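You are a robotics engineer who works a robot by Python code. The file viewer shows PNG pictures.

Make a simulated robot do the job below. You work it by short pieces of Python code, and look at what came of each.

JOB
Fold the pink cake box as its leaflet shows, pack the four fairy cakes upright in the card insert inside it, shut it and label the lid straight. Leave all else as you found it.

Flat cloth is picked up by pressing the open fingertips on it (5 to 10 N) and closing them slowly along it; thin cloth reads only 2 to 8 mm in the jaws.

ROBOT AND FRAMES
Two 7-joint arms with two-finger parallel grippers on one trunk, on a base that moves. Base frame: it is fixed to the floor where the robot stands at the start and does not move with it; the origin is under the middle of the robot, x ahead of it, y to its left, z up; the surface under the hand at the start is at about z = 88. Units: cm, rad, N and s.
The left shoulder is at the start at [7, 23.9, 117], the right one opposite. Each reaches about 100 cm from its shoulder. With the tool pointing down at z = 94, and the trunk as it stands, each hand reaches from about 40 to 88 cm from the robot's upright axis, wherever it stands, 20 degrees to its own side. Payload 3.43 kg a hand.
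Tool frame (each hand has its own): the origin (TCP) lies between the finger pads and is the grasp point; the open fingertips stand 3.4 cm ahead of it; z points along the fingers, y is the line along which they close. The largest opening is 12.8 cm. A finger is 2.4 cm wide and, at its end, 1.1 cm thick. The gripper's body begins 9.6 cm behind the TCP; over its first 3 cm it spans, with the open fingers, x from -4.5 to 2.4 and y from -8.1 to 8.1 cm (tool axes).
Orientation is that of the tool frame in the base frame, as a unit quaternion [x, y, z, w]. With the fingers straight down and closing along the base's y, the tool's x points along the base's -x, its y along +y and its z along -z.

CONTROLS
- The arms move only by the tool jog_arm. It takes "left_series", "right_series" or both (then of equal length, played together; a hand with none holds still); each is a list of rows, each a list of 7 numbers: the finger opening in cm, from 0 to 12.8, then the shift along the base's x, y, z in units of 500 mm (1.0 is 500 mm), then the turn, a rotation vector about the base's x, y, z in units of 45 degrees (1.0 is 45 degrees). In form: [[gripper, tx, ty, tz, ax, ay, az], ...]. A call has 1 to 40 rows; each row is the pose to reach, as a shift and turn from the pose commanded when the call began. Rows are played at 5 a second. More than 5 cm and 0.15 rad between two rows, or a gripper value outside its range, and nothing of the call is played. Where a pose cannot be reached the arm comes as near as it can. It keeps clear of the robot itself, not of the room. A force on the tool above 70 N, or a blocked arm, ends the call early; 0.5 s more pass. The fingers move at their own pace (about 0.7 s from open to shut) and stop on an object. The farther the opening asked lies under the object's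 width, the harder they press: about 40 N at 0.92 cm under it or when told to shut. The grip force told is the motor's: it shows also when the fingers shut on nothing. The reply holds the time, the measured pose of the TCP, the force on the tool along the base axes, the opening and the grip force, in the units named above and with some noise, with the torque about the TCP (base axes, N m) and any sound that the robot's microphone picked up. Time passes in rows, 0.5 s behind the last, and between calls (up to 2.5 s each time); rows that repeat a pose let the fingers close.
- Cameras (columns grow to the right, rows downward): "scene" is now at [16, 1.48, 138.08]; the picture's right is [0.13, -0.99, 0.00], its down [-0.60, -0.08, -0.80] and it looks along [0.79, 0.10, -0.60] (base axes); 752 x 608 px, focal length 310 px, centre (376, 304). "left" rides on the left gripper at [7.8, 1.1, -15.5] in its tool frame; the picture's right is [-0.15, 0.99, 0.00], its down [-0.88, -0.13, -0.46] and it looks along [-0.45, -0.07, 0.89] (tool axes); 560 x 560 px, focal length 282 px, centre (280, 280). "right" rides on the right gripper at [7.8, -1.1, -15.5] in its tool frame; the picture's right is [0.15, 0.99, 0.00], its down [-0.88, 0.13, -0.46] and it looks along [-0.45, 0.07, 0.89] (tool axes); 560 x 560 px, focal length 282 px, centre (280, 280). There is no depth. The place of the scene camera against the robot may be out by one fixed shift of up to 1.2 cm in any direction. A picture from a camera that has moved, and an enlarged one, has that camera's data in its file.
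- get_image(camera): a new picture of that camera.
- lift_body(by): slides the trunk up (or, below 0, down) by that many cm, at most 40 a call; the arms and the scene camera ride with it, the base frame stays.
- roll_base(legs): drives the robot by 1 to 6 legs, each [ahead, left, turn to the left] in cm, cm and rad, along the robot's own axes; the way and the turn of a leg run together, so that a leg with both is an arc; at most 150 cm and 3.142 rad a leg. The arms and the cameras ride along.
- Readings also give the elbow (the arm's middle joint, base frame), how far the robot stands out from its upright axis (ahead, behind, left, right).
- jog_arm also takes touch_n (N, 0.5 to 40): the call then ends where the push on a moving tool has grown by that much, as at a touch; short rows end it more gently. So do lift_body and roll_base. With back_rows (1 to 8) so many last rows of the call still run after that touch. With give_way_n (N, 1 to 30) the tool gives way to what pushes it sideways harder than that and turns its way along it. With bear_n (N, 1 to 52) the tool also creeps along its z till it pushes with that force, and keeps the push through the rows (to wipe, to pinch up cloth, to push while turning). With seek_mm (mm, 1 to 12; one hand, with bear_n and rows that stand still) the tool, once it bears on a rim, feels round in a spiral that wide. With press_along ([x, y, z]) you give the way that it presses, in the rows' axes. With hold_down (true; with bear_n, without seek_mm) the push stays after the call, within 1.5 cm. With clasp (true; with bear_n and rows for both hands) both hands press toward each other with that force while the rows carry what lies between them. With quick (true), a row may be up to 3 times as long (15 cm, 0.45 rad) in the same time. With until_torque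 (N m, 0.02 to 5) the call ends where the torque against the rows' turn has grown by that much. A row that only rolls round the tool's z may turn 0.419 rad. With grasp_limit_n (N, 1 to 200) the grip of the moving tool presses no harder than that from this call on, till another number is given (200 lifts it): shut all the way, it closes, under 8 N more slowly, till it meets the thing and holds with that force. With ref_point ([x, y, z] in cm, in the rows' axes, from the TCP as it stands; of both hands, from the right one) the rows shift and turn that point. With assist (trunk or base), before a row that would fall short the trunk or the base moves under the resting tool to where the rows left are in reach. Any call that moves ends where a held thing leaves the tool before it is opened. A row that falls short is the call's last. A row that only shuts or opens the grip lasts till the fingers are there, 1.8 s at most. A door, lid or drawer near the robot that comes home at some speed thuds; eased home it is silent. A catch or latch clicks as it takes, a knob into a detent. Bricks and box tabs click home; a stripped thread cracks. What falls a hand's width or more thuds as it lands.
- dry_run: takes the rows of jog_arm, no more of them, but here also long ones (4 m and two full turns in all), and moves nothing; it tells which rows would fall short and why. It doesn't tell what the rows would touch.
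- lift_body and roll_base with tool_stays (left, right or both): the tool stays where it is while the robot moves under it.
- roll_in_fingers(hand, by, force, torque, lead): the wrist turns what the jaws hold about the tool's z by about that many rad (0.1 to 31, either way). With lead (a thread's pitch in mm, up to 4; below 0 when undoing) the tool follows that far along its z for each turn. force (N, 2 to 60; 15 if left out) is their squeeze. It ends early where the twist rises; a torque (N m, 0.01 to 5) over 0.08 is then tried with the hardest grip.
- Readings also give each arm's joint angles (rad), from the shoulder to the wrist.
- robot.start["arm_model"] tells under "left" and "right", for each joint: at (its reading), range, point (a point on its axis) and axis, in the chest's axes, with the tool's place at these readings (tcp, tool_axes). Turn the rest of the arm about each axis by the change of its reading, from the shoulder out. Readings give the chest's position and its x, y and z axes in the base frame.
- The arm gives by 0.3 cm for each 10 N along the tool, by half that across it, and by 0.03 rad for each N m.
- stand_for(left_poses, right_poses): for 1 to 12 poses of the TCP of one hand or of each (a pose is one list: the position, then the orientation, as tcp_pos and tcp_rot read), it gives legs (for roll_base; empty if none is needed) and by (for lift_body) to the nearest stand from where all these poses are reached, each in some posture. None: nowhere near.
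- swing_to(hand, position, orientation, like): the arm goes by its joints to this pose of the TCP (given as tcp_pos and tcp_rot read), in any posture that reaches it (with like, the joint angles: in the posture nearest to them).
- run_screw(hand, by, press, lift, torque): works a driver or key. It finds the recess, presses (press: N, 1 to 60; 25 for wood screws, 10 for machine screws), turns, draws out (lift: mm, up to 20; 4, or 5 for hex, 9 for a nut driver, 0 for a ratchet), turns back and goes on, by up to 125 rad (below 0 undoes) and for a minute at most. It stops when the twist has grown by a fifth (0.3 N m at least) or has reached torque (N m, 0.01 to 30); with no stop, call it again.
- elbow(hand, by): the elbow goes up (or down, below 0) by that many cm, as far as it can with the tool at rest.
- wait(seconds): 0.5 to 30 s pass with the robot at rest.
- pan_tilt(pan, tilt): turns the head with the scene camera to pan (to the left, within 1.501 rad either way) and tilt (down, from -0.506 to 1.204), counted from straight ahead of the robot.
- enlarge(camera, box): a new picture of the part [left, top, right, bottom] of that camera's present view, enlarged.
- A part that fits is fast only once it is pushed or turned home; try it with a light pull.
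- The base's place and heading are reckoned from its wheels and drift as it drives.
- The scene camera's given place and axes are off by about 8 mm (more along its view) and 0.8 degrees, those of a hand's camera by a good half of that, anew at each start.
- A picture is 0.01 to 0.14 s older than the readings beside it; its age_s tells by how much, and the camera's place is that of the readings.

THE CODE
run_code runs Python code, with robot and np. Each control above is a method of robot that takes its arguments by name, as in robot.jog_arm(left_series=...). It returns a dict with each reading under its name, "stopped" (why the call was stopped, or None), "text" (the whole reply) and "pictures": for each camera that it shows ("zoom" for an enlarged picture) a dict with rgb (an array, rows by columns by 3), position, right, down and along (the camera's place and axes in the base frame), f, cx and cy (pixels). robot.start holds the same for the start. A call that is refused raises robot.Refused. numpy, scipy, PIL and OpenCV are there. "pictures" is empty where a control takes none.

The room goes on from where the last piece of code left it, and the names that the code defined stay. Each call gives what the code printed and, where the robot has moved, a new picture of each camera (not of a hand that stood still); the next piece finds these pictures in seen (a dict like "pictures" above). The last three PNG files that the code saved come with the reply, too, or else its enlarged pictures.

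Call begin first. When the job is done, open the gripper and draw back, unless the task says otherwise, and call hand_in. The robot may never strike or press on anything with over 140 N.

Request:
begin()

```text
The code runs in /workdir/runs/start0.
time: 0.0
left_tcp_pos: [59.85, 35.22, 111.81]
left_tcp_rot: [-0.001, 1.0, -0.001, -0.001]
left_wrist_force: [0.4, -0.3, 0.1]
left_moment: [-0.02, -0.01, -0.03]
left_opening: 12.8
left_grasp_force: 0.1
left_joint angles: [1.723, 0.894, -1.281, 1.665, -1.429, 1.963, -2.328]
left_elbow: [35.81, 55.63, 122.32]
right_tcp_pos: [51.06, -10.69, 104.89]
right_tcp_rot: [0.0, 1.0, 0.0, -0.001]
right_wrist_force: [0.5, 0.4, 0.1]
right_moment: [0.0, 0.02, -0.01]
right_opening: 12.81
right_grasp_force: 0.0
right_joint angles: [1.784, 0.555, -1.506, 2.014, -1.335, 1.651, -1.667]
right_elbow: [44.29, -43.65, 125.36]
trunk travel left (down, up): [-65.0, 29.0]
robot x, y, heading: [0.17, 0.06, -0.002]
stands out: [65.7, 29.9, 63.6, 50.4]
chest position: [0.44, 0.16, 117.04]
chest axes: [[1.0, 0.0, -0.0042], [0.0, 1.0, -0.0008], [0.0042, 0.0008, 1.0]]
head pan, tilt: [0.131, 0.642]
at 0 s; pictures: scene, right, left
```

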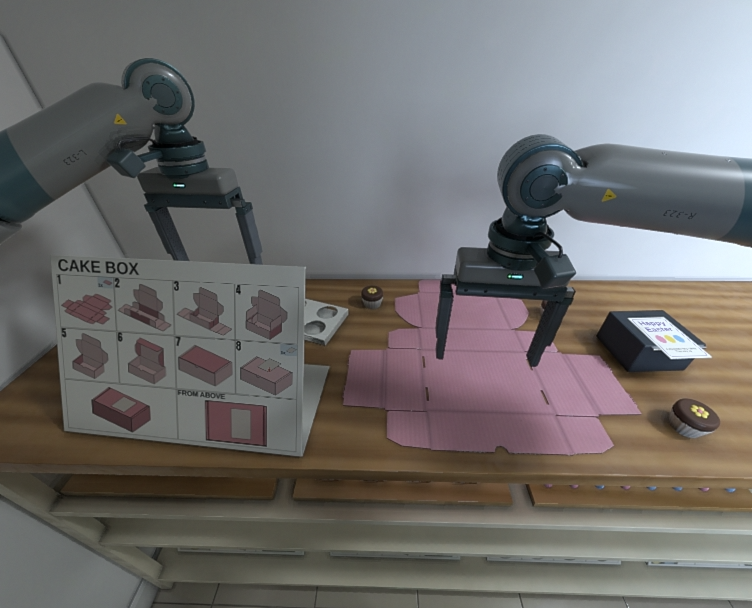

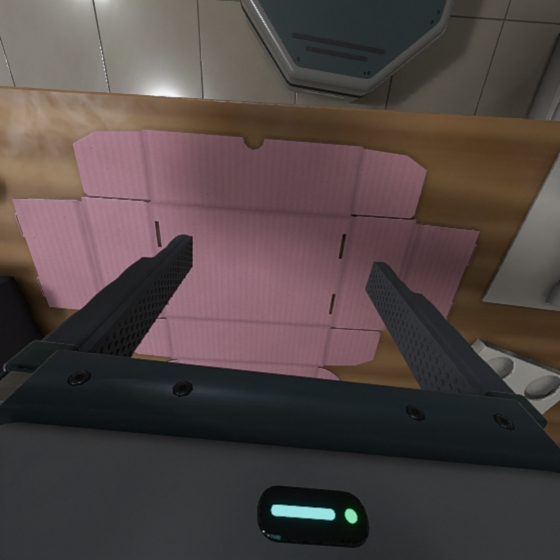

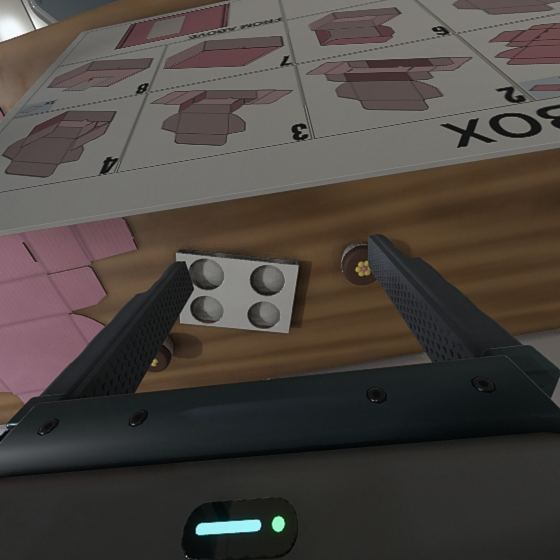

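```python
from PIL import Image
print(robot.start.keys())
print(robot.start['arm_model'])
for i,b in enumerate([[50,255,180,385],[175,255,305,385],[55,345,310,460]]):
    r=robot.enlarge(camera='scene',box=b)
    p=r['pictures']['zoom']
    print(p['rgb'].shape)
    Image.fromarray(p['rgb']).save(f'l{i}.png')
```

```text
dict_keys(['stopped', 'text', 'time', 'left_tcp_pos', 'left_tcp_rot', 'left_wrist_force', 'left_moment', 'left_opening', 'left_grasp_force', 'left_joint angles', 'left_elbow', 'right_tcp_pos', 'right_tcp_rot', 'right_wrist_force', 'right_moment', 'right_opening', 'right_grasp_force', 'right_joint angles', 'right_elbow', 'trunk travel left (down, up)', 'robot x, y, heading', 'stands out', 'chest position', 'chest axes', 'head pan, tilt', 'pictures', 'arm_model'])
{'left': {'at': [1.72299, 0.89413, -1.28177, 1.66487, -1.42977, 1.96297, -2.32775], 'range': [[-1.15192, 2.96706], [-0.40143, 2.56563], [-2.56563, 2.56563], [0.03491, 2.51327], [-2.86234, 2.86234], [-2.00713, 2.00713], [-3.00197, 3.00197]], 'point': [[6.51, 16.24, 0.08], [6.51, 23.85, 0.08], [14.46, 33.87, 1.34], [35.27, 55.29, 5.59], [44.31, 50.41, 10.19], [58.79, 35.05, 19.03], [58.83, 35.05, 13.53]], 'axis': [[0.0, -1.0, -0.0008], [-0.1558, -0.0008, 0.9878], [-0.6186, -0.7796, -0.0982], [0.3688, -0.1777, -0.9124], [-0.6326, 0.6712, -0.3865], [0.7261, 0.6876, 0.0055], [-0.0071, -0.0004, 1.0]], 'slides': [False, False, False, False, False, False, False], 'tcp': [58.95, 35.06, -4.57], 'tool_axes': [[-1.0, -0.0012, -0.0071], [-0.0012, 1.0, 0.0004], [0.0071, 0.0004, -1.0]]}, 'right': {'at': [1.78303, 0.55432, -1.50587, 2.01359, -1.33448, 1.65108, -1.66679], 'range': [[-1.15192, 2.96706], [-0.40143, 2.56563], [-2.56563, 2.56563], [0.03491, 2.51327], [-2.86234, 2.86234], [-2.00713, 2.00713], [-3.00197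, 3.00197]], 'point': [[6.51, -16.42, 0.05], [6.51, -24.04, 0.05], [17.18, -30.8, 2.39], [43.71, -43.82, 8.43], [47.88, -33.51, 10.09], [50.06, -10.8, 11.96], [50.1, -10.79, 6.46]], 'axis': [[0.0, -1.0, -0.0008], [0.2148, 0.0008, -0.9767], [0.8304, -0.5266, 0.1822], [-0.2477, -0.0559, 0.9672], [0.0952, 0.9921, 0.0817], [-0.9953, 0.0961, -0.0072], [0.0073, 0.0008, -1.0]], 'slides': [False, False, False, False, False, False, False], 'tcp': [50.23, -10.78, -11.64], 'tool_axes': [[-1.0, 0.0003, -0.0073], [0.0003, 1.0, 0.0008], [0.0073, 0.0008, -1.0]]}}
(608, 752, 3)
(608, 752, 3)
(608, 752, 3)
at 0 s; pictures: l0.png, l1.png, l2.png
```

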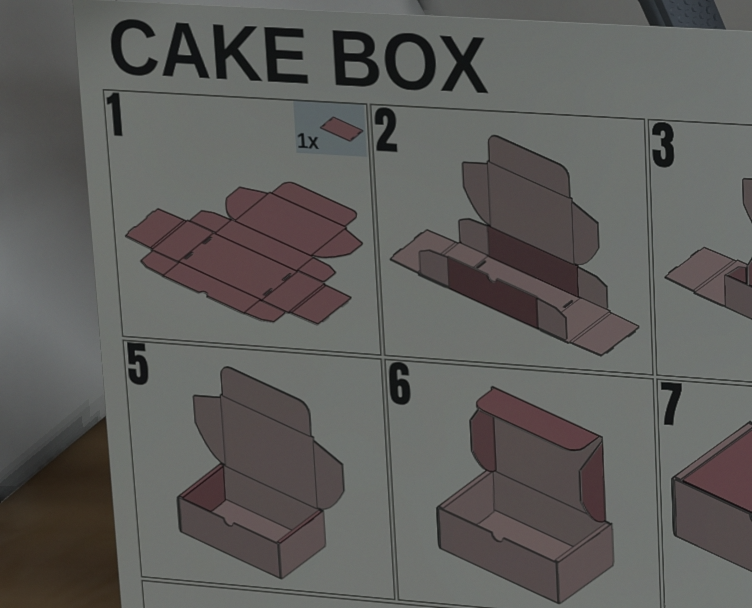

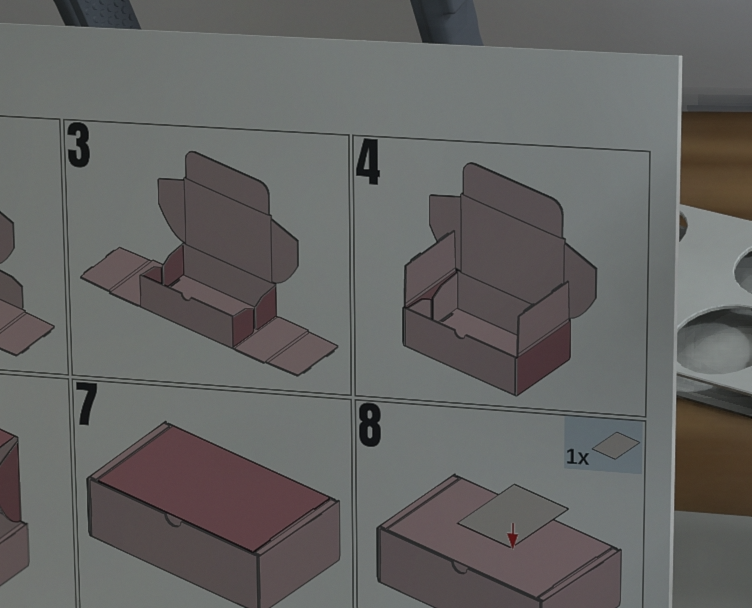

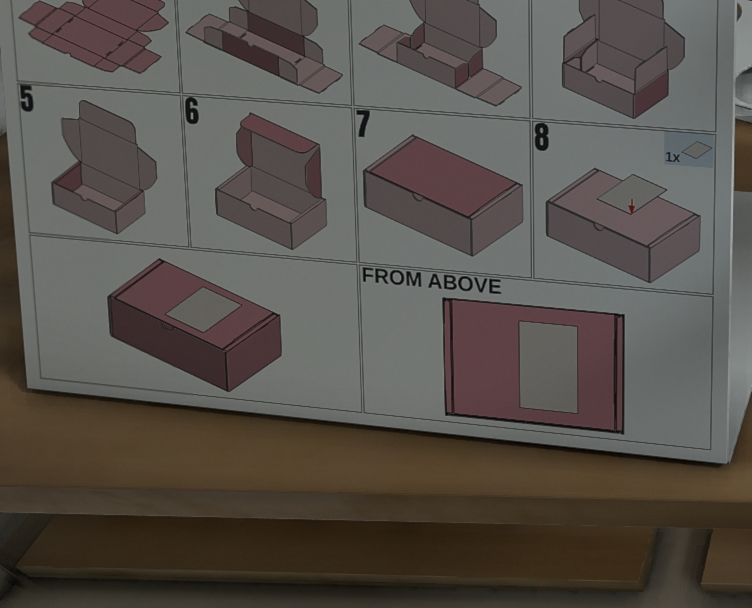

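```python
def zoom(cam,b,name,gain=1.0):
    r=robot.enlarge(camera=cam,box=b)
    p=r['pictures']['zoom']
    a=np.clip(p['rgb'].astype(float)*gain,0,255).astype(np.uint8)
    Image.fromarray(a).save(name)
    return p
zoom('scene',[55,272,180,335],'a.png',1.8)
zoom('scene',[172,275,302,342],'b.png',1.8)
zoom('scene',[170,385,305,452],'c.png',1.8)
```

```text
at 0 s; pictures: a.png, b.png, c.png
```

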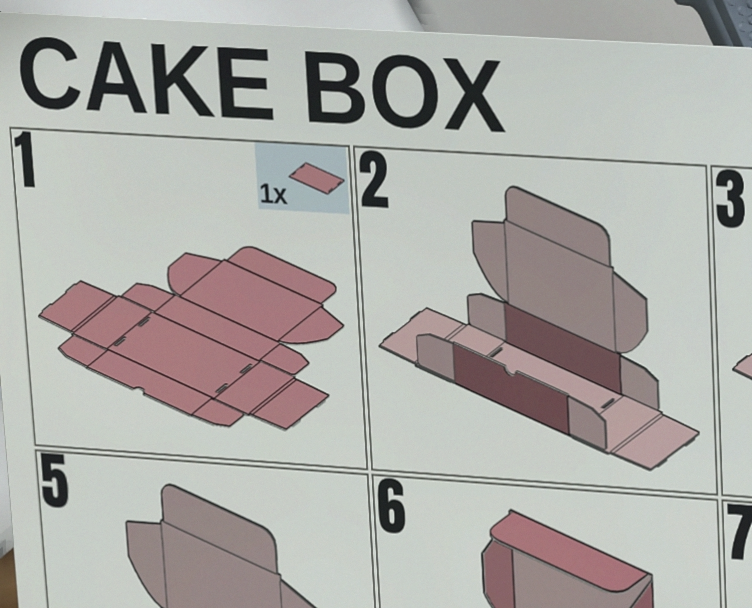

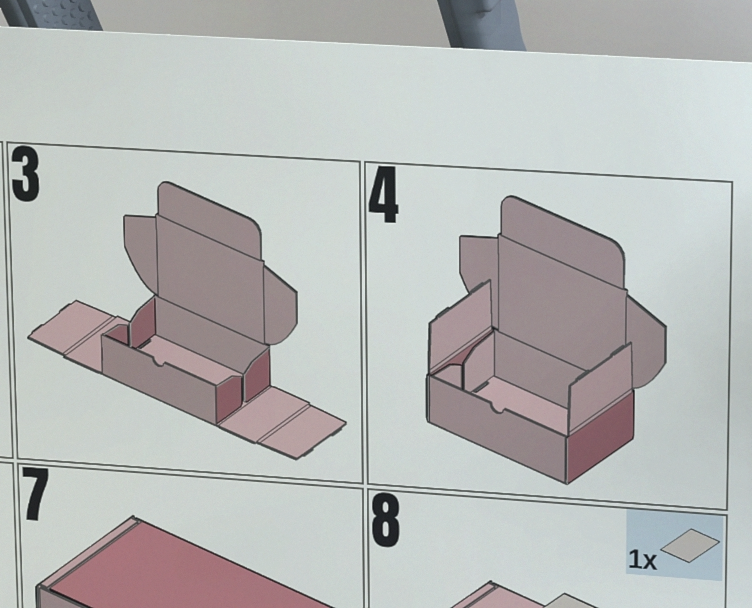

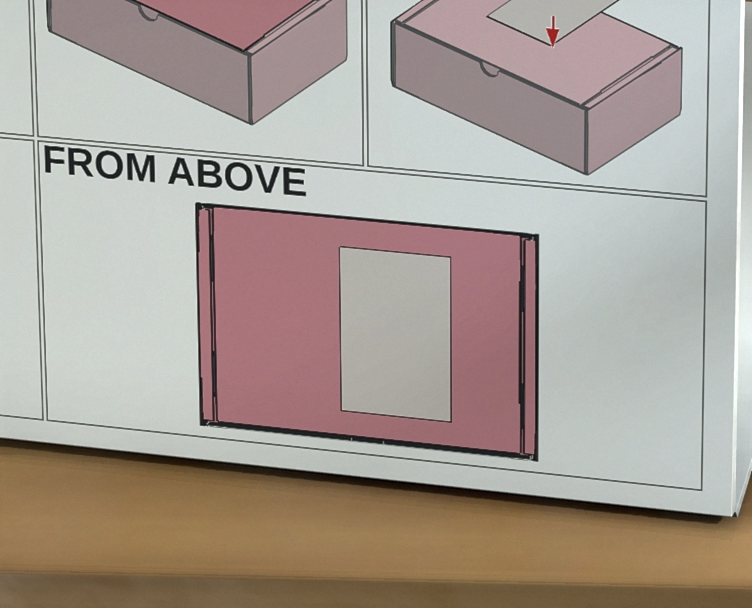

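```python
zoom('scene',[330,265,660,470],'a.png',1.2)
zoom('scene',[580,290,752,450],'b.png',1.2)
zoom('scene',[55,325,245,392],'c.png',1.8)
```

```text
at 0 s; pictures: a.png, b.png, c.png
```

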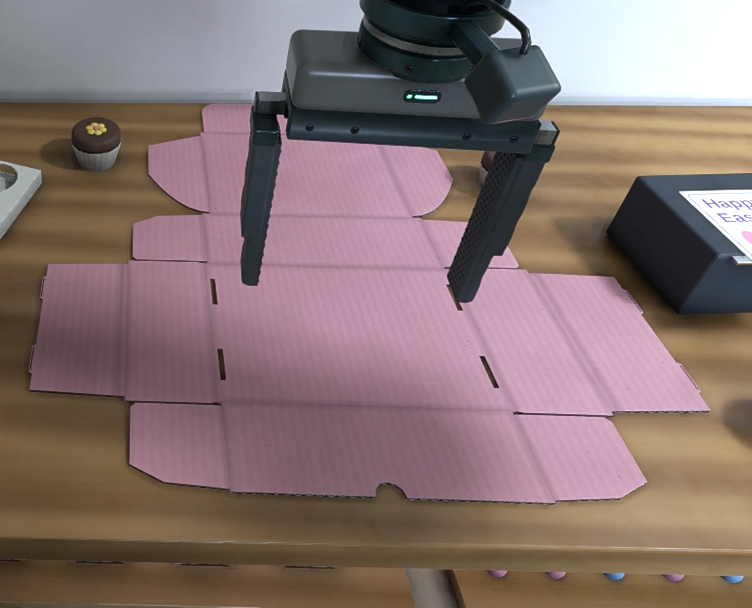

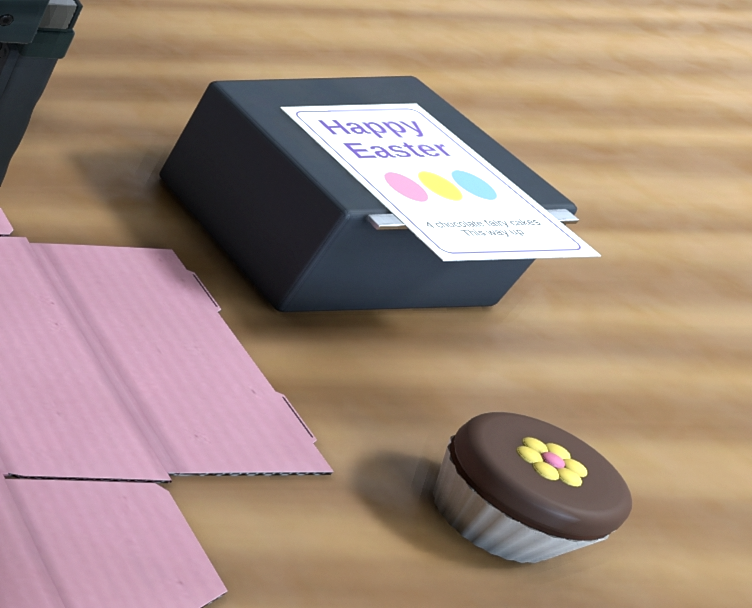

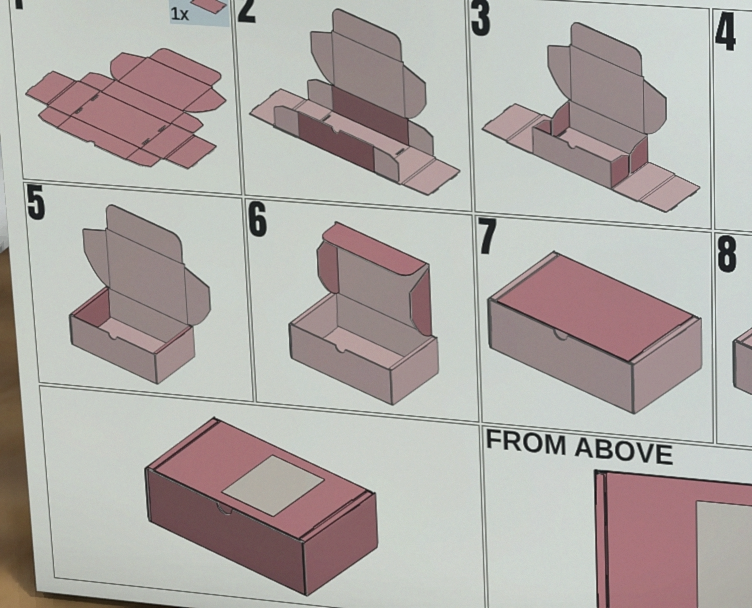

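```python
import cv2, pickle
from scipy.spatial.transform import Rotation as Rot, Slerp
S={'last':robot.start}
CMD={}
def upd(r):
    if 'left_tcp_pos' in r: S['last']=r
    return r
def meas(h):
    r=S['last']; return np.array(r[h+'_tcp_pos'],float), Rot.from_quat(r[h+'_tcp_rot'])
for h in ('left','right'):
    p,R=meas(h); CMD[h]=[p,R,12.8]
def brief(r,hands=('left','right')):
    for h in hands:
        R=Rot.from_quat(r[h+'_tcp_rot']).as_matrix()
        print(h,'pos',r[h+'_tcp_pos'],'z',np.round(R[:,2],3),'y',np.round(R[:,1],3),'F',r[h+'_wrist_force'],'open',r[h+'_opening'],'grip',r[h+'_grasp_force'])
    if r.get('stopped'): print('STOPPED:',r['stopped'])
def frame(z,y):
    z=np.array(z,float); z/=np.linalg.norm(z); y=np.array(y,float); y=y-z*(y@z); y/=np.linalg.norm(y)
    return Rot.from_matrix(np.c_[np.cross(y,z),y,z])
DOWN=frame([0,0,-1],[0,1,0])
def proj(pic,P):
    P=np.atleast_2d(np.array(P,float))-np.array(pic['position'])
    d=P@np.array(pic['along'])
    return np.c_[pic['cx']+pic['f']*(P@np.array(pic['right']))/d, pic['cy']+pic['f']*(P@np.array(pic['down']))/d]
def ray(pic,u,v):
    d=np.array(pic['along'])+(u-pic['cx'])/pic['f']*np.array(pic['right'])+(v-pic['cy'])/pic['f']*np.array(pic['down'])
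    return np.array(pic['position'],float), d/np.linalg.norm(d)
def onz(pic,u,v,z):
    o,d=ray(pic,u,v); return o+d*(z-o[2])/d[2]
def tri(obs):
    A=np.zeros((3,3));b=np.zeros(3)
    for pic,u,v in obs:
        o,d=ray(pic,u,v); M=np.eye(3)-np.outer(d,d); A+=M;b+=M@o
    P=np.linalg.solve(A,b)
    res=[np.linalg.norm(np.cross(P-ray(*ob)[0],ray(*ob)[1])) for ob in obs]
    return P,np.round(res,2)
def ortho(pic,x0,x1,y0,y1,z,s=10,grid=5,gain=1.0,name=None):
    # picture: up=+x, left=+y
    H=int((x1-x0)*s);W=int((y1-y0)*s)
    X,Y=np.meshgrid(x1-(np.arange(H)+.5)/s,y1-(np.arange(W)+.5)/s,indexing='ij')
    uv=proj(pic,np.c_[X.ravel(),Y.ravel(),np.full(X.size,z)]).astype(np.float32)
    im=cv2.remap(np.ascontiguousarray(pic['rgb']),uv[:,0].reshape(H,W)-.5,uv[:,1].reshape(H,W)-.5,cv2.INTER_CUBIC)
    im=np.clip(im*float(gain),0,255).astype(np.uint8)
    if grid:
        ov=im.copy()
        for x in np.arange(np.ceil(x0/grid)*grid,x1,grid):
            v=int(round((x1-x)*s)); cv2.line(ov,(0,v),(W,v),(0,255,255),1)
        for y in np.arange(np.ceil(y0/grid)*grid,y1,grid):
            u=int(round((y1-y)*s)); cv2.line(ov,(u,0),(u,H),(0,255,255),1)
        im=cv2.addWeighted(ov,.3,im,.7,0)
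        for x in np.arange(np.ceil(x0/grid)*grid,x1,grid):
            cv2.putText(im,'%g'%x,(2,int((x1-x)*s)-2),0,.4,(255,255,0),1)
        for y in np.arange(np.ceil(y0/grid)*grid,y1,grid):
            cv2.putText(im,'%g'%y,(int((y1-y)*s)+2,12),0,.4,(255,255,0),1)
    if name: Image.fromarray(im).save(name)
    return im
r=robot.jog_arm(right_series=[[12.8,0,-0.06*i/2,0.06*i/2,0,0,0] for i in range(1,12)],left_series=[[12.8,0,0,0.02*i,0,0,0] for i in range(1,12)])
upd(r);print(r['text'])
```

```text
time: 3.9
left_tcp_pos: [59.73, 35.18, 122.98]
left_tcp_rot: [-0.001, 1.0, -0.001, -0.001]
left_wrist_force: [0.1, 0.6, -1.0]
left_moment: [0.02, 0.0, -0.02]
left_opening: 12.8
left_grasp_force: 0.1
left_joint angles: [2.135, 0.82, -1.644, 1.477, -1.208, 1.937, -2.429]
left_elbow: [33.89, 52.91, 133.41]
right_tcp_pos: [50.93, -27.27, 121.55]
right_tcp_rot: [0.0, 1.0, -0.001, -0.001]
right_wrist_force: [0.4, -0.3, 0.0]
right_moment: [0.02, 0.0, 0.01]
right_opening: 12.81
right_grasp_force: 0.1
right_joint angles: [2.18, 0.843, -1.614, 1.84, -1.061, 1.85, -2.08]
right_elbow: [32.65, -53.8, 134.23]
left joints allow a turn about the tool's z of: [0.524, -5.585]
right joints allow a turn about the tool's z of: [5.411, -0.873]
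trunk travel left (down, up): [-65.0, 29.0]
robot x, y, heading: [0.17, 0.06, -0.002]
stands out: [65.5, 29.9, 60.6, 61.1]
chest position: [0.38, -0.0, 116.93]
chest axes: [[1.0, 0.0, -0.0038], [0.0, 1.0, -0.0001], [0.0038, 0.0001, 1.0]]
head pan, tilt: [0.131, 0.642]
at 4 s; pictures: scene, right, left
```

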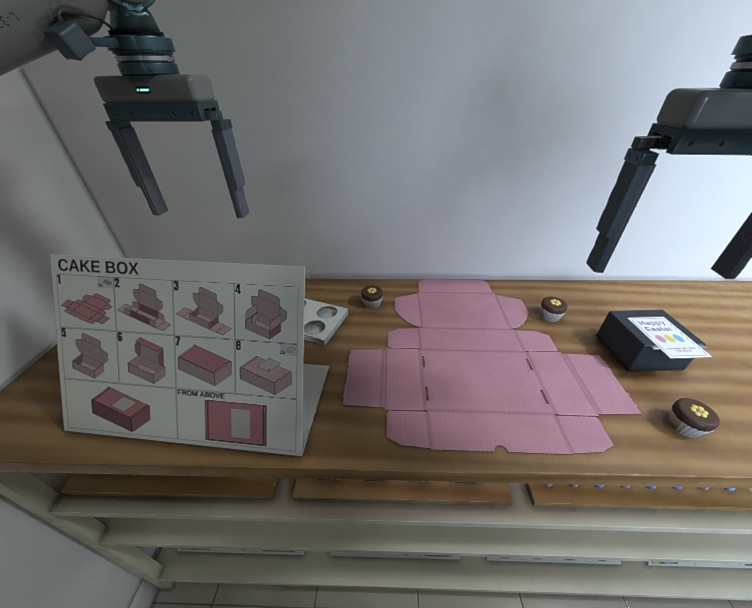

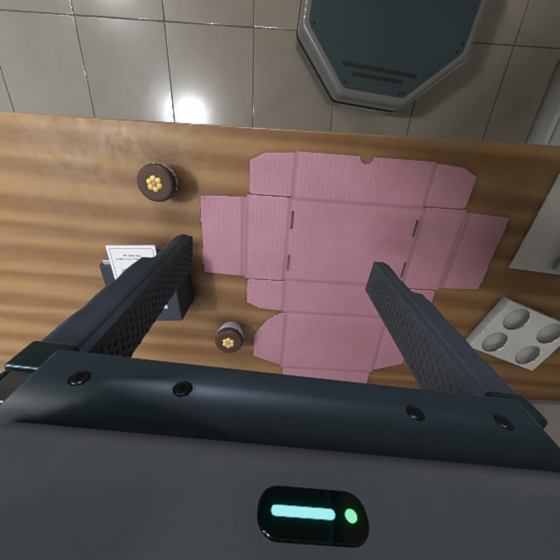

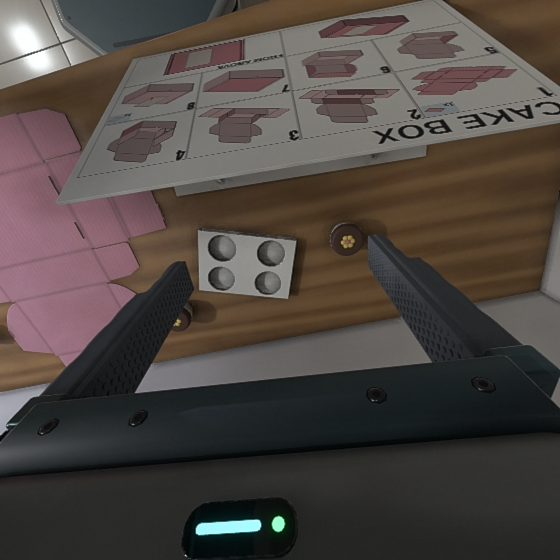

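```python
for k in seen: print(k,{a:np.round(b,3) for a,b in seen[k].items() if a!='rgb'})
z=robot.enlarge(camera='scene',box=[330,250,660,470])['pictures']['zoom']
ortho(z,35,105,-50,25,88,s=12,name='a.png',gain=1.2);
ortho(seen['right'],35,105,-60,35,88,s=10,name='b.png',gain=1.2);
ortho(seen['left'],35,105,-20,75,88,s=10,name='c.png',gain=1.8);
```

```text
scene {'position': array([ 15.94,   1.39, 138.02]), 'right': array([ 0.131, -0.991, -0.   ]), 'down': array([-0.597, -0.079, -0.798]), 'along': array([ 0.791,  0.105, -0.602]), 'f': np.float64(310.0), 'cx': np.float64(376.0), 'cy': np.float64(304.0), 'age_s': np.float64(0.05)}
right {'position': array([ 43.07, -28.48, 137.14]), 'right': array([-0.145,  0.99 , -0.001]), 'down': array([0.881, 0.129, 0.456]), 'along': array([ 0.451,  0.065, -0.89 ]), 'f': np.float64(281.6), 'cx': np.float64(280.0), 'cy': np.float64(280.0), 'age_s': np.float64(0.044)}
left {'position': array([ 52.06,  36.13, 138.44]), 'right': array([ 0.146,  0.989, -0.002]), 'down': array([ 0.882, -0.129,  0.454]), 'along': array([ 0.449, -0.068, -0.891]), 'f': np.float64(281.6), 'cx': np.float64(280.0), 'cy': np.float64(280.0), 'age_s': np.float64(0.049)}
at 4 s; pictures: a.png, b.png, c.png
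```

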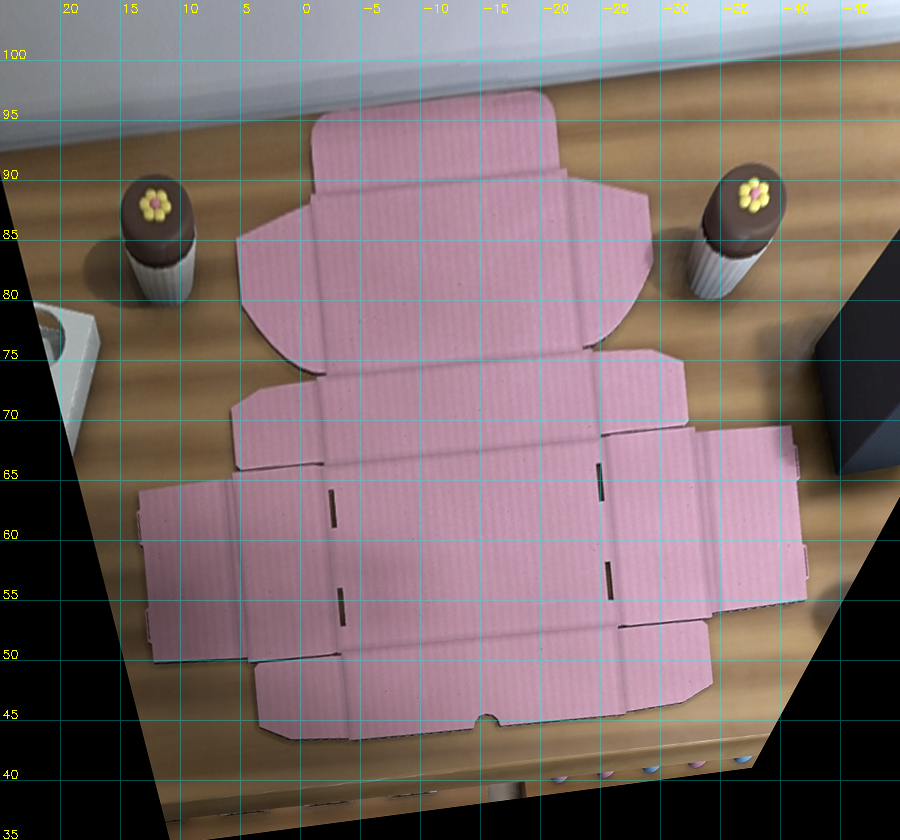

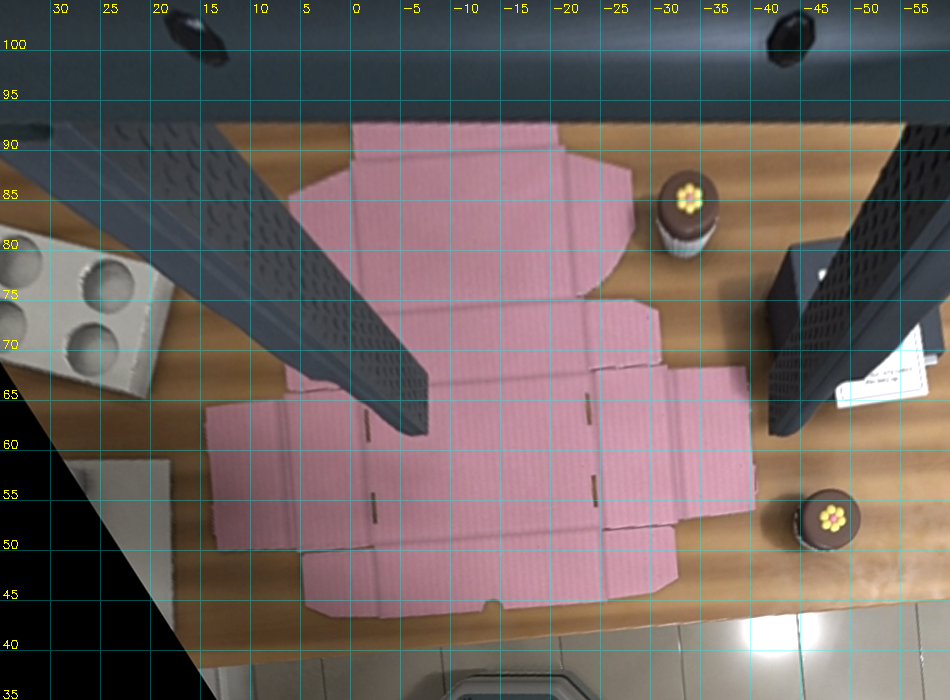

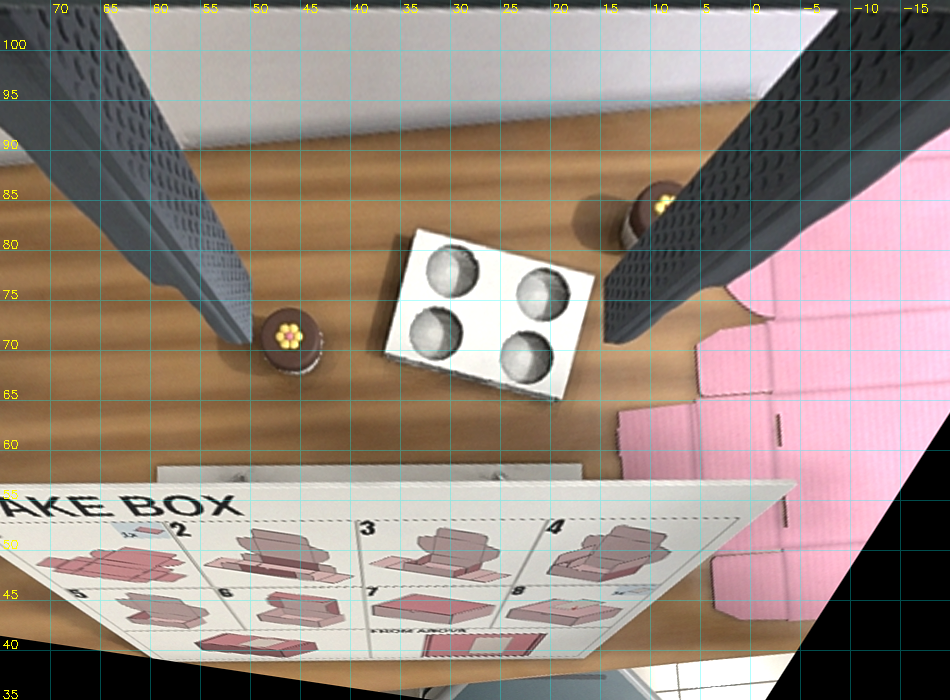

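```python
P0={k:dict(v) for k,v in seen.items()}
print('leaflet top right',tri([(seen['scene'],305,266),(seen['left'],58,203)]))
print('leaflet bottom right',tri([(seen['scene'],303,456),(seen['left'],134,59)]))
print('blank left corner back',tri([(seen['scene'],349.5,349.5),(seen['left'],165,228),(seen['right'],480,290)]))
print('blank FR corner',tri([(seen['scene'],640,414),(seen['right'],200.5,196)]))
print('slot',tri([(seen['scene'],427,393.5),(seen['right'],415.5,228),(seen['left'],54.5,185)]))

def plan(h,wps,step,rstep):
    """wps: list of (p,R,g) absolute; None keeps. returns list of absolute rows"""
    p,R,g=CMD[h]; out=[]
    for w in wps:
        p1=p if w[0] is None else np.array(w[0],float)
        R1=R if len(w)<2 or w[1] is None else w[1]
        g1=g if len(w)<3 or w[2] is None else w[2]
        rv=(R1*R.inv()).as_rotvec()
        n=max(1,int(np.ceil(np.linalg.norm(p1-p)/step-1e-6)),int(np.ceil(np.linalg.norm(rv)/rstep-1e-6)))
        for i in range(1,n+1):
            t=i/n; out.append((p+(p1-p)*t,Rot.from_rotvec(rv*t)*R,g+(g1-g)*t))
        p,R,g=p1,R1,g1
    return out
def torows(h,rows):
    p0,R0,_=CMD[h]; out=[]; prev=np.zeros(3)
    for p,R,g in rows:
        rv=(R*R0.inv()).as_rotvec(); a=np.linalg.norm(rv)
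        if a>1e-6:
            alt=rv*(a-2*np.pi)/a
            if np.linalg.norm(alt-prev)<np.linalg.norm(rv-prev): rv=alt
        prev=rv
        out.append([float(np.clip(g,0,12.8))]+list(map(float,(p-p0)/50))+list(map(float,rv/(np.pi/4))))
    return out
def sync(h):
    p,R=meas(h); CMD[h][0]=p; CMD[h][1]=R
def extra(r):
    keys=('time','left_','right_','trunk travel','robot x','stands out','chest','head pan','left joints allow','right joints allow','at ')
    return [l for l in r['text'].split('\n') if l.strip() and not l.startswith(keys)]
def play(L=None,R=None,quiet=False,**kw):
    n=max(len(L or []),len(R or []))
    seq={}
    for h,s in (('left',L),('right',R)):
        if s: seq[h]=list(s)+[s[-1]]*(n-len(s))
    r=None
    for i in range(0,n,40):
        args={h+'_series':torows(h,s[i:i+40]) for h,s in seq.items()}
        r=upd(robot.jog_arm(**args,**kw))
        ex=extra(r)
        if ex: print('  |',' | '.join(ex))
        bad=False
        for h,s in seq.items():
            e=s[i:i+40][-1]
            p,Rm=meas(h)
            if r['stopped'] or 'bear_n' in kw or 'give_way_n' in kw:
                sync(h); CMD[h][2]=e[2]
            else:
                CMD[h]=[np.array(e[0]),e[1],e[2]]
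                d=np.linalg.norm(p-e[0]); a=(Rm*e[1].inv()).magnitude()
                if d>0.6 or a>0.05: print('  ! %s off by %.2f cm %.3f rad'%(h,d,a))
                if d>2 or a>0.15: bad=True
        if r['stopped'] or bad: break
    if not quiet: brief(r,list(seq))
    return r
def go(L=None,R=None,step=3.0,rstep=0.12,**kw):
    if isinstance(L,tuple): L=[L]
    if isinstance(R,tuple): R=[R]
    return play(plan('left',L,step,rstep) if L else None, plan('right',R,step,rstep) if R else None,**kw)
def dry(L=None,R=None,step=8,rstep=0.3):
    if isinstance(L,tuple): L=[L]
    if isinstance(R,tuple): R=[R]
    seq={h:plan(h,w,step,rstep) for h,w in (('left',L),('right',R)) if w}
    n=max(len(s) for s in seq.values())
    r=robot.dry_run(**{h+'_series':torows(h,s+[s[-1]]*(n-len(s))) for h,s in seq.items()})
    print(r['text']); return r
sync('left');sync('right')
r=dry(R=([55,-14,95],DOWN))
print(r.keys())
```

```text
leaflet top right (array([ 54.25799697,  17.12428853, 114.81482663]), array([0.05, 0.05]))
leaflet bottom right (array([39.30901812, 16.59073542, 88.07672747]), array([0.19, 0.19]))
blank left corner back (array([63.50309319, 13.57010766, 89.16818858]), array([0.39, 0.12, 0.37]))
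blank FR corner (array([ 53.53728349, -40.18830216,  89.92861938]), array([0.1, 0.1]))
slot (array([53.7948781 , -3.05019457, 88.79439217]), array([0.34, 0.22, 0.22]))
every row is in reach
dict_keys(['stopped', 'text', 'every row is in reach', 'pictures'])
at 4 s; pictures: scene
```

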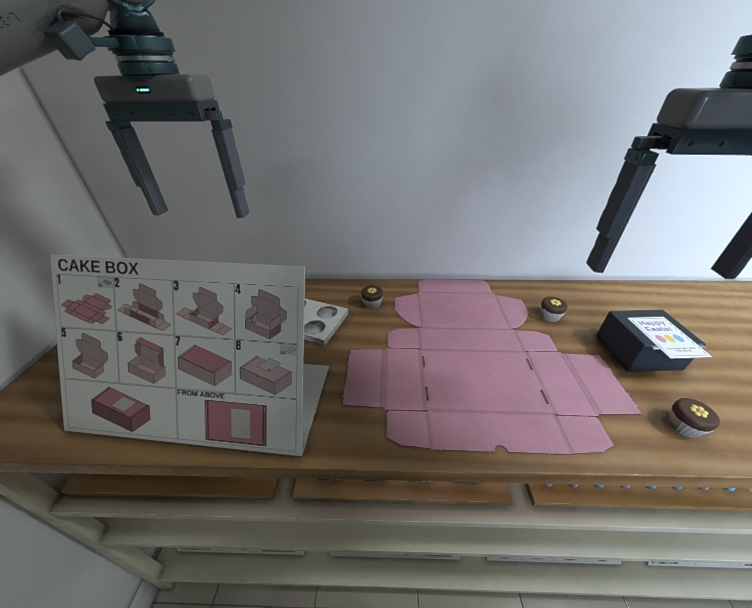

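```python
go(R=([50,-39,100],DOWN,0.0))
r=robot.get_image(camera='right'); p=r['pictures']['right']; Image.fromarray(p['rgb']).save('a.png')
go(R=([48,-37.5,94],DOWN,0.0))
r=go(R=([48,-37.5,90],DOWN,0.0),step=0.2,touch_n=3)
print(r['text'])
r=upd(robot.wait(seconds=0.6)); brief(r,['right'])
```

```text
right pos [50.1, -39.08, 99.95] z [-0.004  0.002 -1.   ] y [0.    1.    0.002] F [-0.1, -0.4, 0.4] open 0.0 grip 29.4
right pos [48.06, -37.49, 93.94] z [-0.002  0.    -1.   ] y [0. 1. 0.] F [0.7, -0.2, -0.2] open 0.0 grip 29.8
  | stopped in row 15 (right hand): the force on the tool changed by as much as was asked; the commanded pose now lies on the row's line, as far along as the tool got
right pos [47.9, -37.55, 91.43] z [-0.004  0.002 -1.   ] y [0.    1.    0.002] F [0.5, 0.0, -0.8] open 0.0 grip 29.5
STOPPED: stopped in row 15 (right hand): the force on the tool changed by as much as was asked; the commanded pose now lies on the row's line, as far along as the tool got
time: 10.9
left_tcp_pos: [59.79, 35.09, 122.92]
left_tcp_rot: [-0.001, 1.0, -0.001, -0.002]
left_wrist_force: [0.7, -0.3, -0.1]
left_moment: [-0.02, 0.02, 0.01]
left_opening: 12.8
left_grasp_force: 0.0
left_joint angles: [2.138, 0.815, -1.642, 1.466, -1.204, 1.944, -2.433]
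left_elbow: [33.84, 52.99, 133.19]
right_tcp_pos: [47.9, -37.55, 91.43]
right_tcp_rot: [0.0, 1.0, 0.001, -0.002]
right_wrist_force: [0.5, 0.0, -0.8]
right_moment: [-0.01, -0.01, 0.0]
right_opening: 0.0
right_grasp_force: 29.5
right_joint angles: [1.78, 1.194, -1.866, 2.149, -1.562, 1.443, -2.199]
right_elbow: [25.31, -62.76, 119.11]
right joints allow a turn about the tool's z of: [5.061, -0.698]
trunk travel left (down, up): [-64.5, 29.5]
robot x, y, heading: [0.17, 0.06, -0.002]
stands out: [65.6, 29.9, 60.4, 70.4]
chest position: [0.43, 0.02, 116.57]
chest axes: [[1.0, 0.0001, -0.0036], [-0.0001, 1.0, 0.0002], [0.0036, -0.0002, 1.0]]
head pan, tilt: [0.131, 0.642]
stopped in row 15 (right hand): the force on the tool changed by as much as was asked; the commanded pose now lies on the row's line, as far along as the tool got
right pos [47.88, -37.5, 91.44] z [-0.004  0.    -1.   ] y [0. 1. 0.] F [0.5, -0.5, -1.4] open 0.0 grip 29.4
at 12 s; pictures: scene, right, a.png
```

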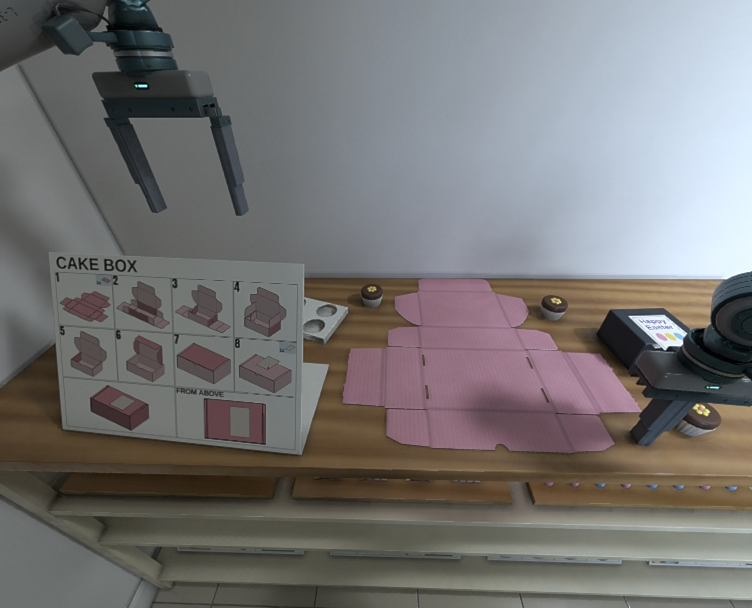

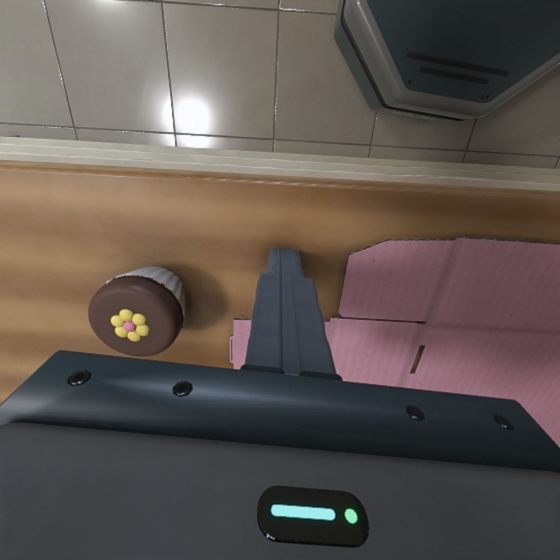

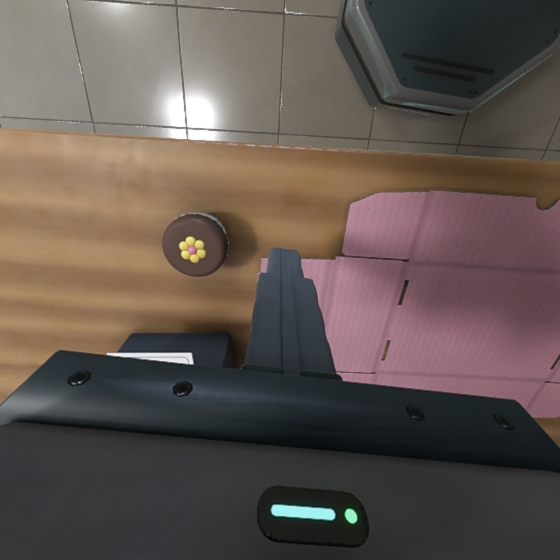

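```python
for i in range(4):
    p=CMD['right'][0]+[0,0,-0.1]
    r=go(R=[(p,),(p,),(p,),(p,)],quiet=True); print(np.round(p,2),r['right_tcp_pos'],r['right_wrist_force'])
go(R=([48,-37.5,91.6],))
zoom('right',[200,220,400,400],'a.png',1.3)
zoom('scene',[560,380,660,465],'b.png',1.2)
zoom('scene',[335,380,440,465],'c.png',1.4)
```

```text
[ 47.9  -37.55  91.33] [47.87, -37.5, 91.43] [0.3, 0.9, 2.0]
[ 47.9  -37.55  91.23] [47.87, -37.5, 91.43] [0.0, 0.8, 4.9]
[ 47.9  -37.55  91.13] [47.86, -37.5, 91.43] [-0.8, 1.0, 7.3]
[ 47.9  -37.55  91.03] [47.86, -37.5, 91.43] [-2.2, 0.3, 9.7]
right pos [48.1, -37.32, 91.59] z [-0.004  0.    -1.   ] y [0. 1. 0.] F [0.3, -0.1, 0.2] open 0.0 grip 29.0
at 16 s; pictures: scene, a.png, b.png, c.png
```

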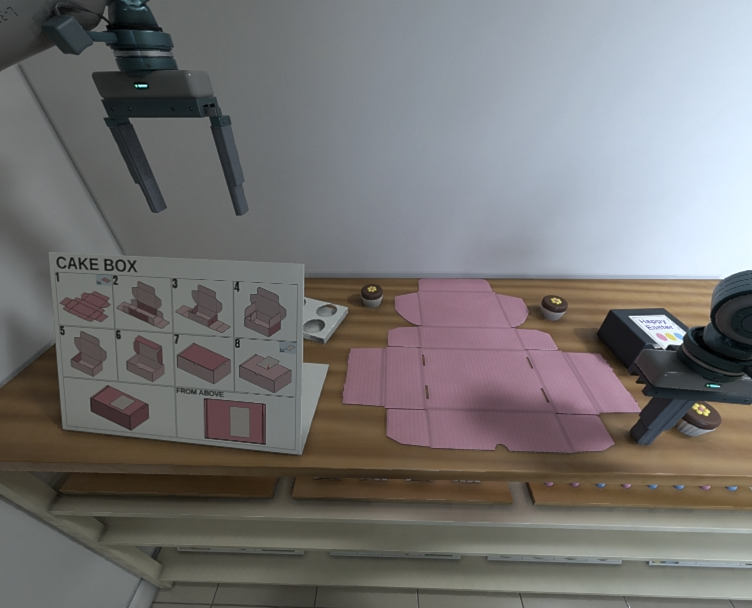

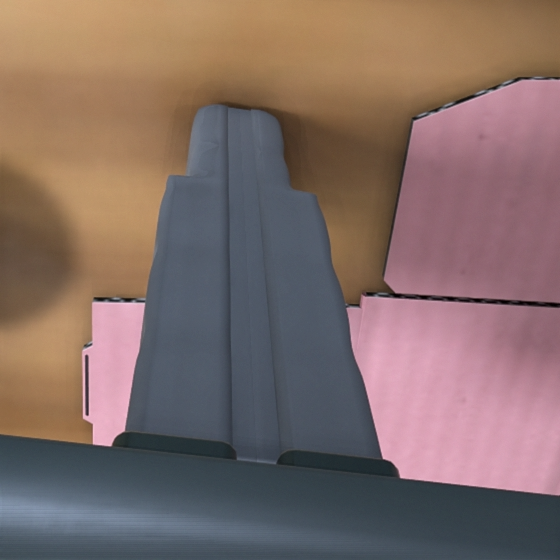

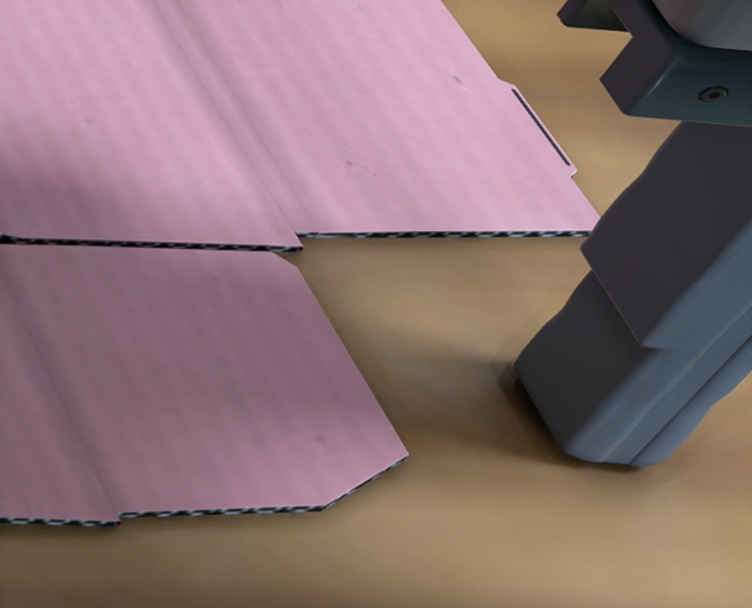

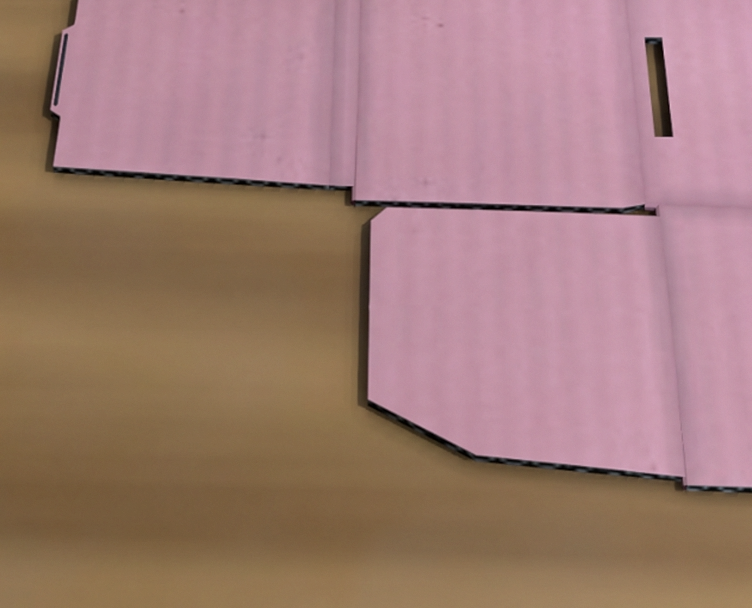

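```python
ZT=88.03
go(R=[([48,-37.5,100],),([50,-25,118],DOWN,12.8)],L=([55,30,128],DOWN))
r=upd(robot.roll_base(legs=[[0,0,0.092],[0,-19,0]])); print(r['text'])
sync('left');sync('right')
r=upd(robot.pan_tilt(pan=0,tilt=0.80))
```

```text
left pos [55.04, 29.9, 128.07] z [-0.002 -0.002 -1.   ] y [-0.002  1.    -0.002] F [0.7, -0.8, -0.3] open 12.8 grip 0.2
right pos [50.2, -24.89, 117.94] z [ 0.  0. -1.] y [0.002 1.    0.   ] F [0.0, -0.3, 0.3] open 12.75 grip 0.1
time: 21.3
left_tcp_pos: [53.92, 16.05, 127.98]
left_tcp_rot: [-0.048, 0.999, 0.001, -0.001]
left_wrist_force: [0.4, -0.1, -0.1]
left_moment: [0.05, -0.01, -0.01]
left_opening: 12.8
left_grasp_force: 0.2
left_joint angles: [2.41, 0.744, -1.897, 1.55, -0.972, 1.848, -2.351]
left_elbow: [27.2, 34.61, 140.43]
right_tcp_pos: [54.05, -38.99, 117.95]
right_tcp_rot: [-0.046, 0.999, 0.002, 0.0]
right_wrist_force: [0.0, 0.0, 0.0]
right_moment: [0.02, 0.06, 0.03]
right_opening: 12.75
right_grasp_force: 0.0
right_joint angles: [2.149, 0.829, -1.628, 1.929, -1.075, 1.772, -2.0]
right_elbow: [39.6, -68.83, 133.7]
trunk travel left (down, up): [-64.5, 29.5]
robot x, y, heading: [1.35, -18.56, 0.099]
stands out: [60.6, 29.9, 58.8, 60.7]
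chest position: [2.19, -18.84, 116.48]
chest axes: [[0.9957, 0.0929, -0.0037], [-0.0929, 0.9957, 0.0012], [0.0038, -0.0008, 1.0]]
head pan, tilt: [0.131, 0.642]
at 22 s; pictures: scene, right, left
```

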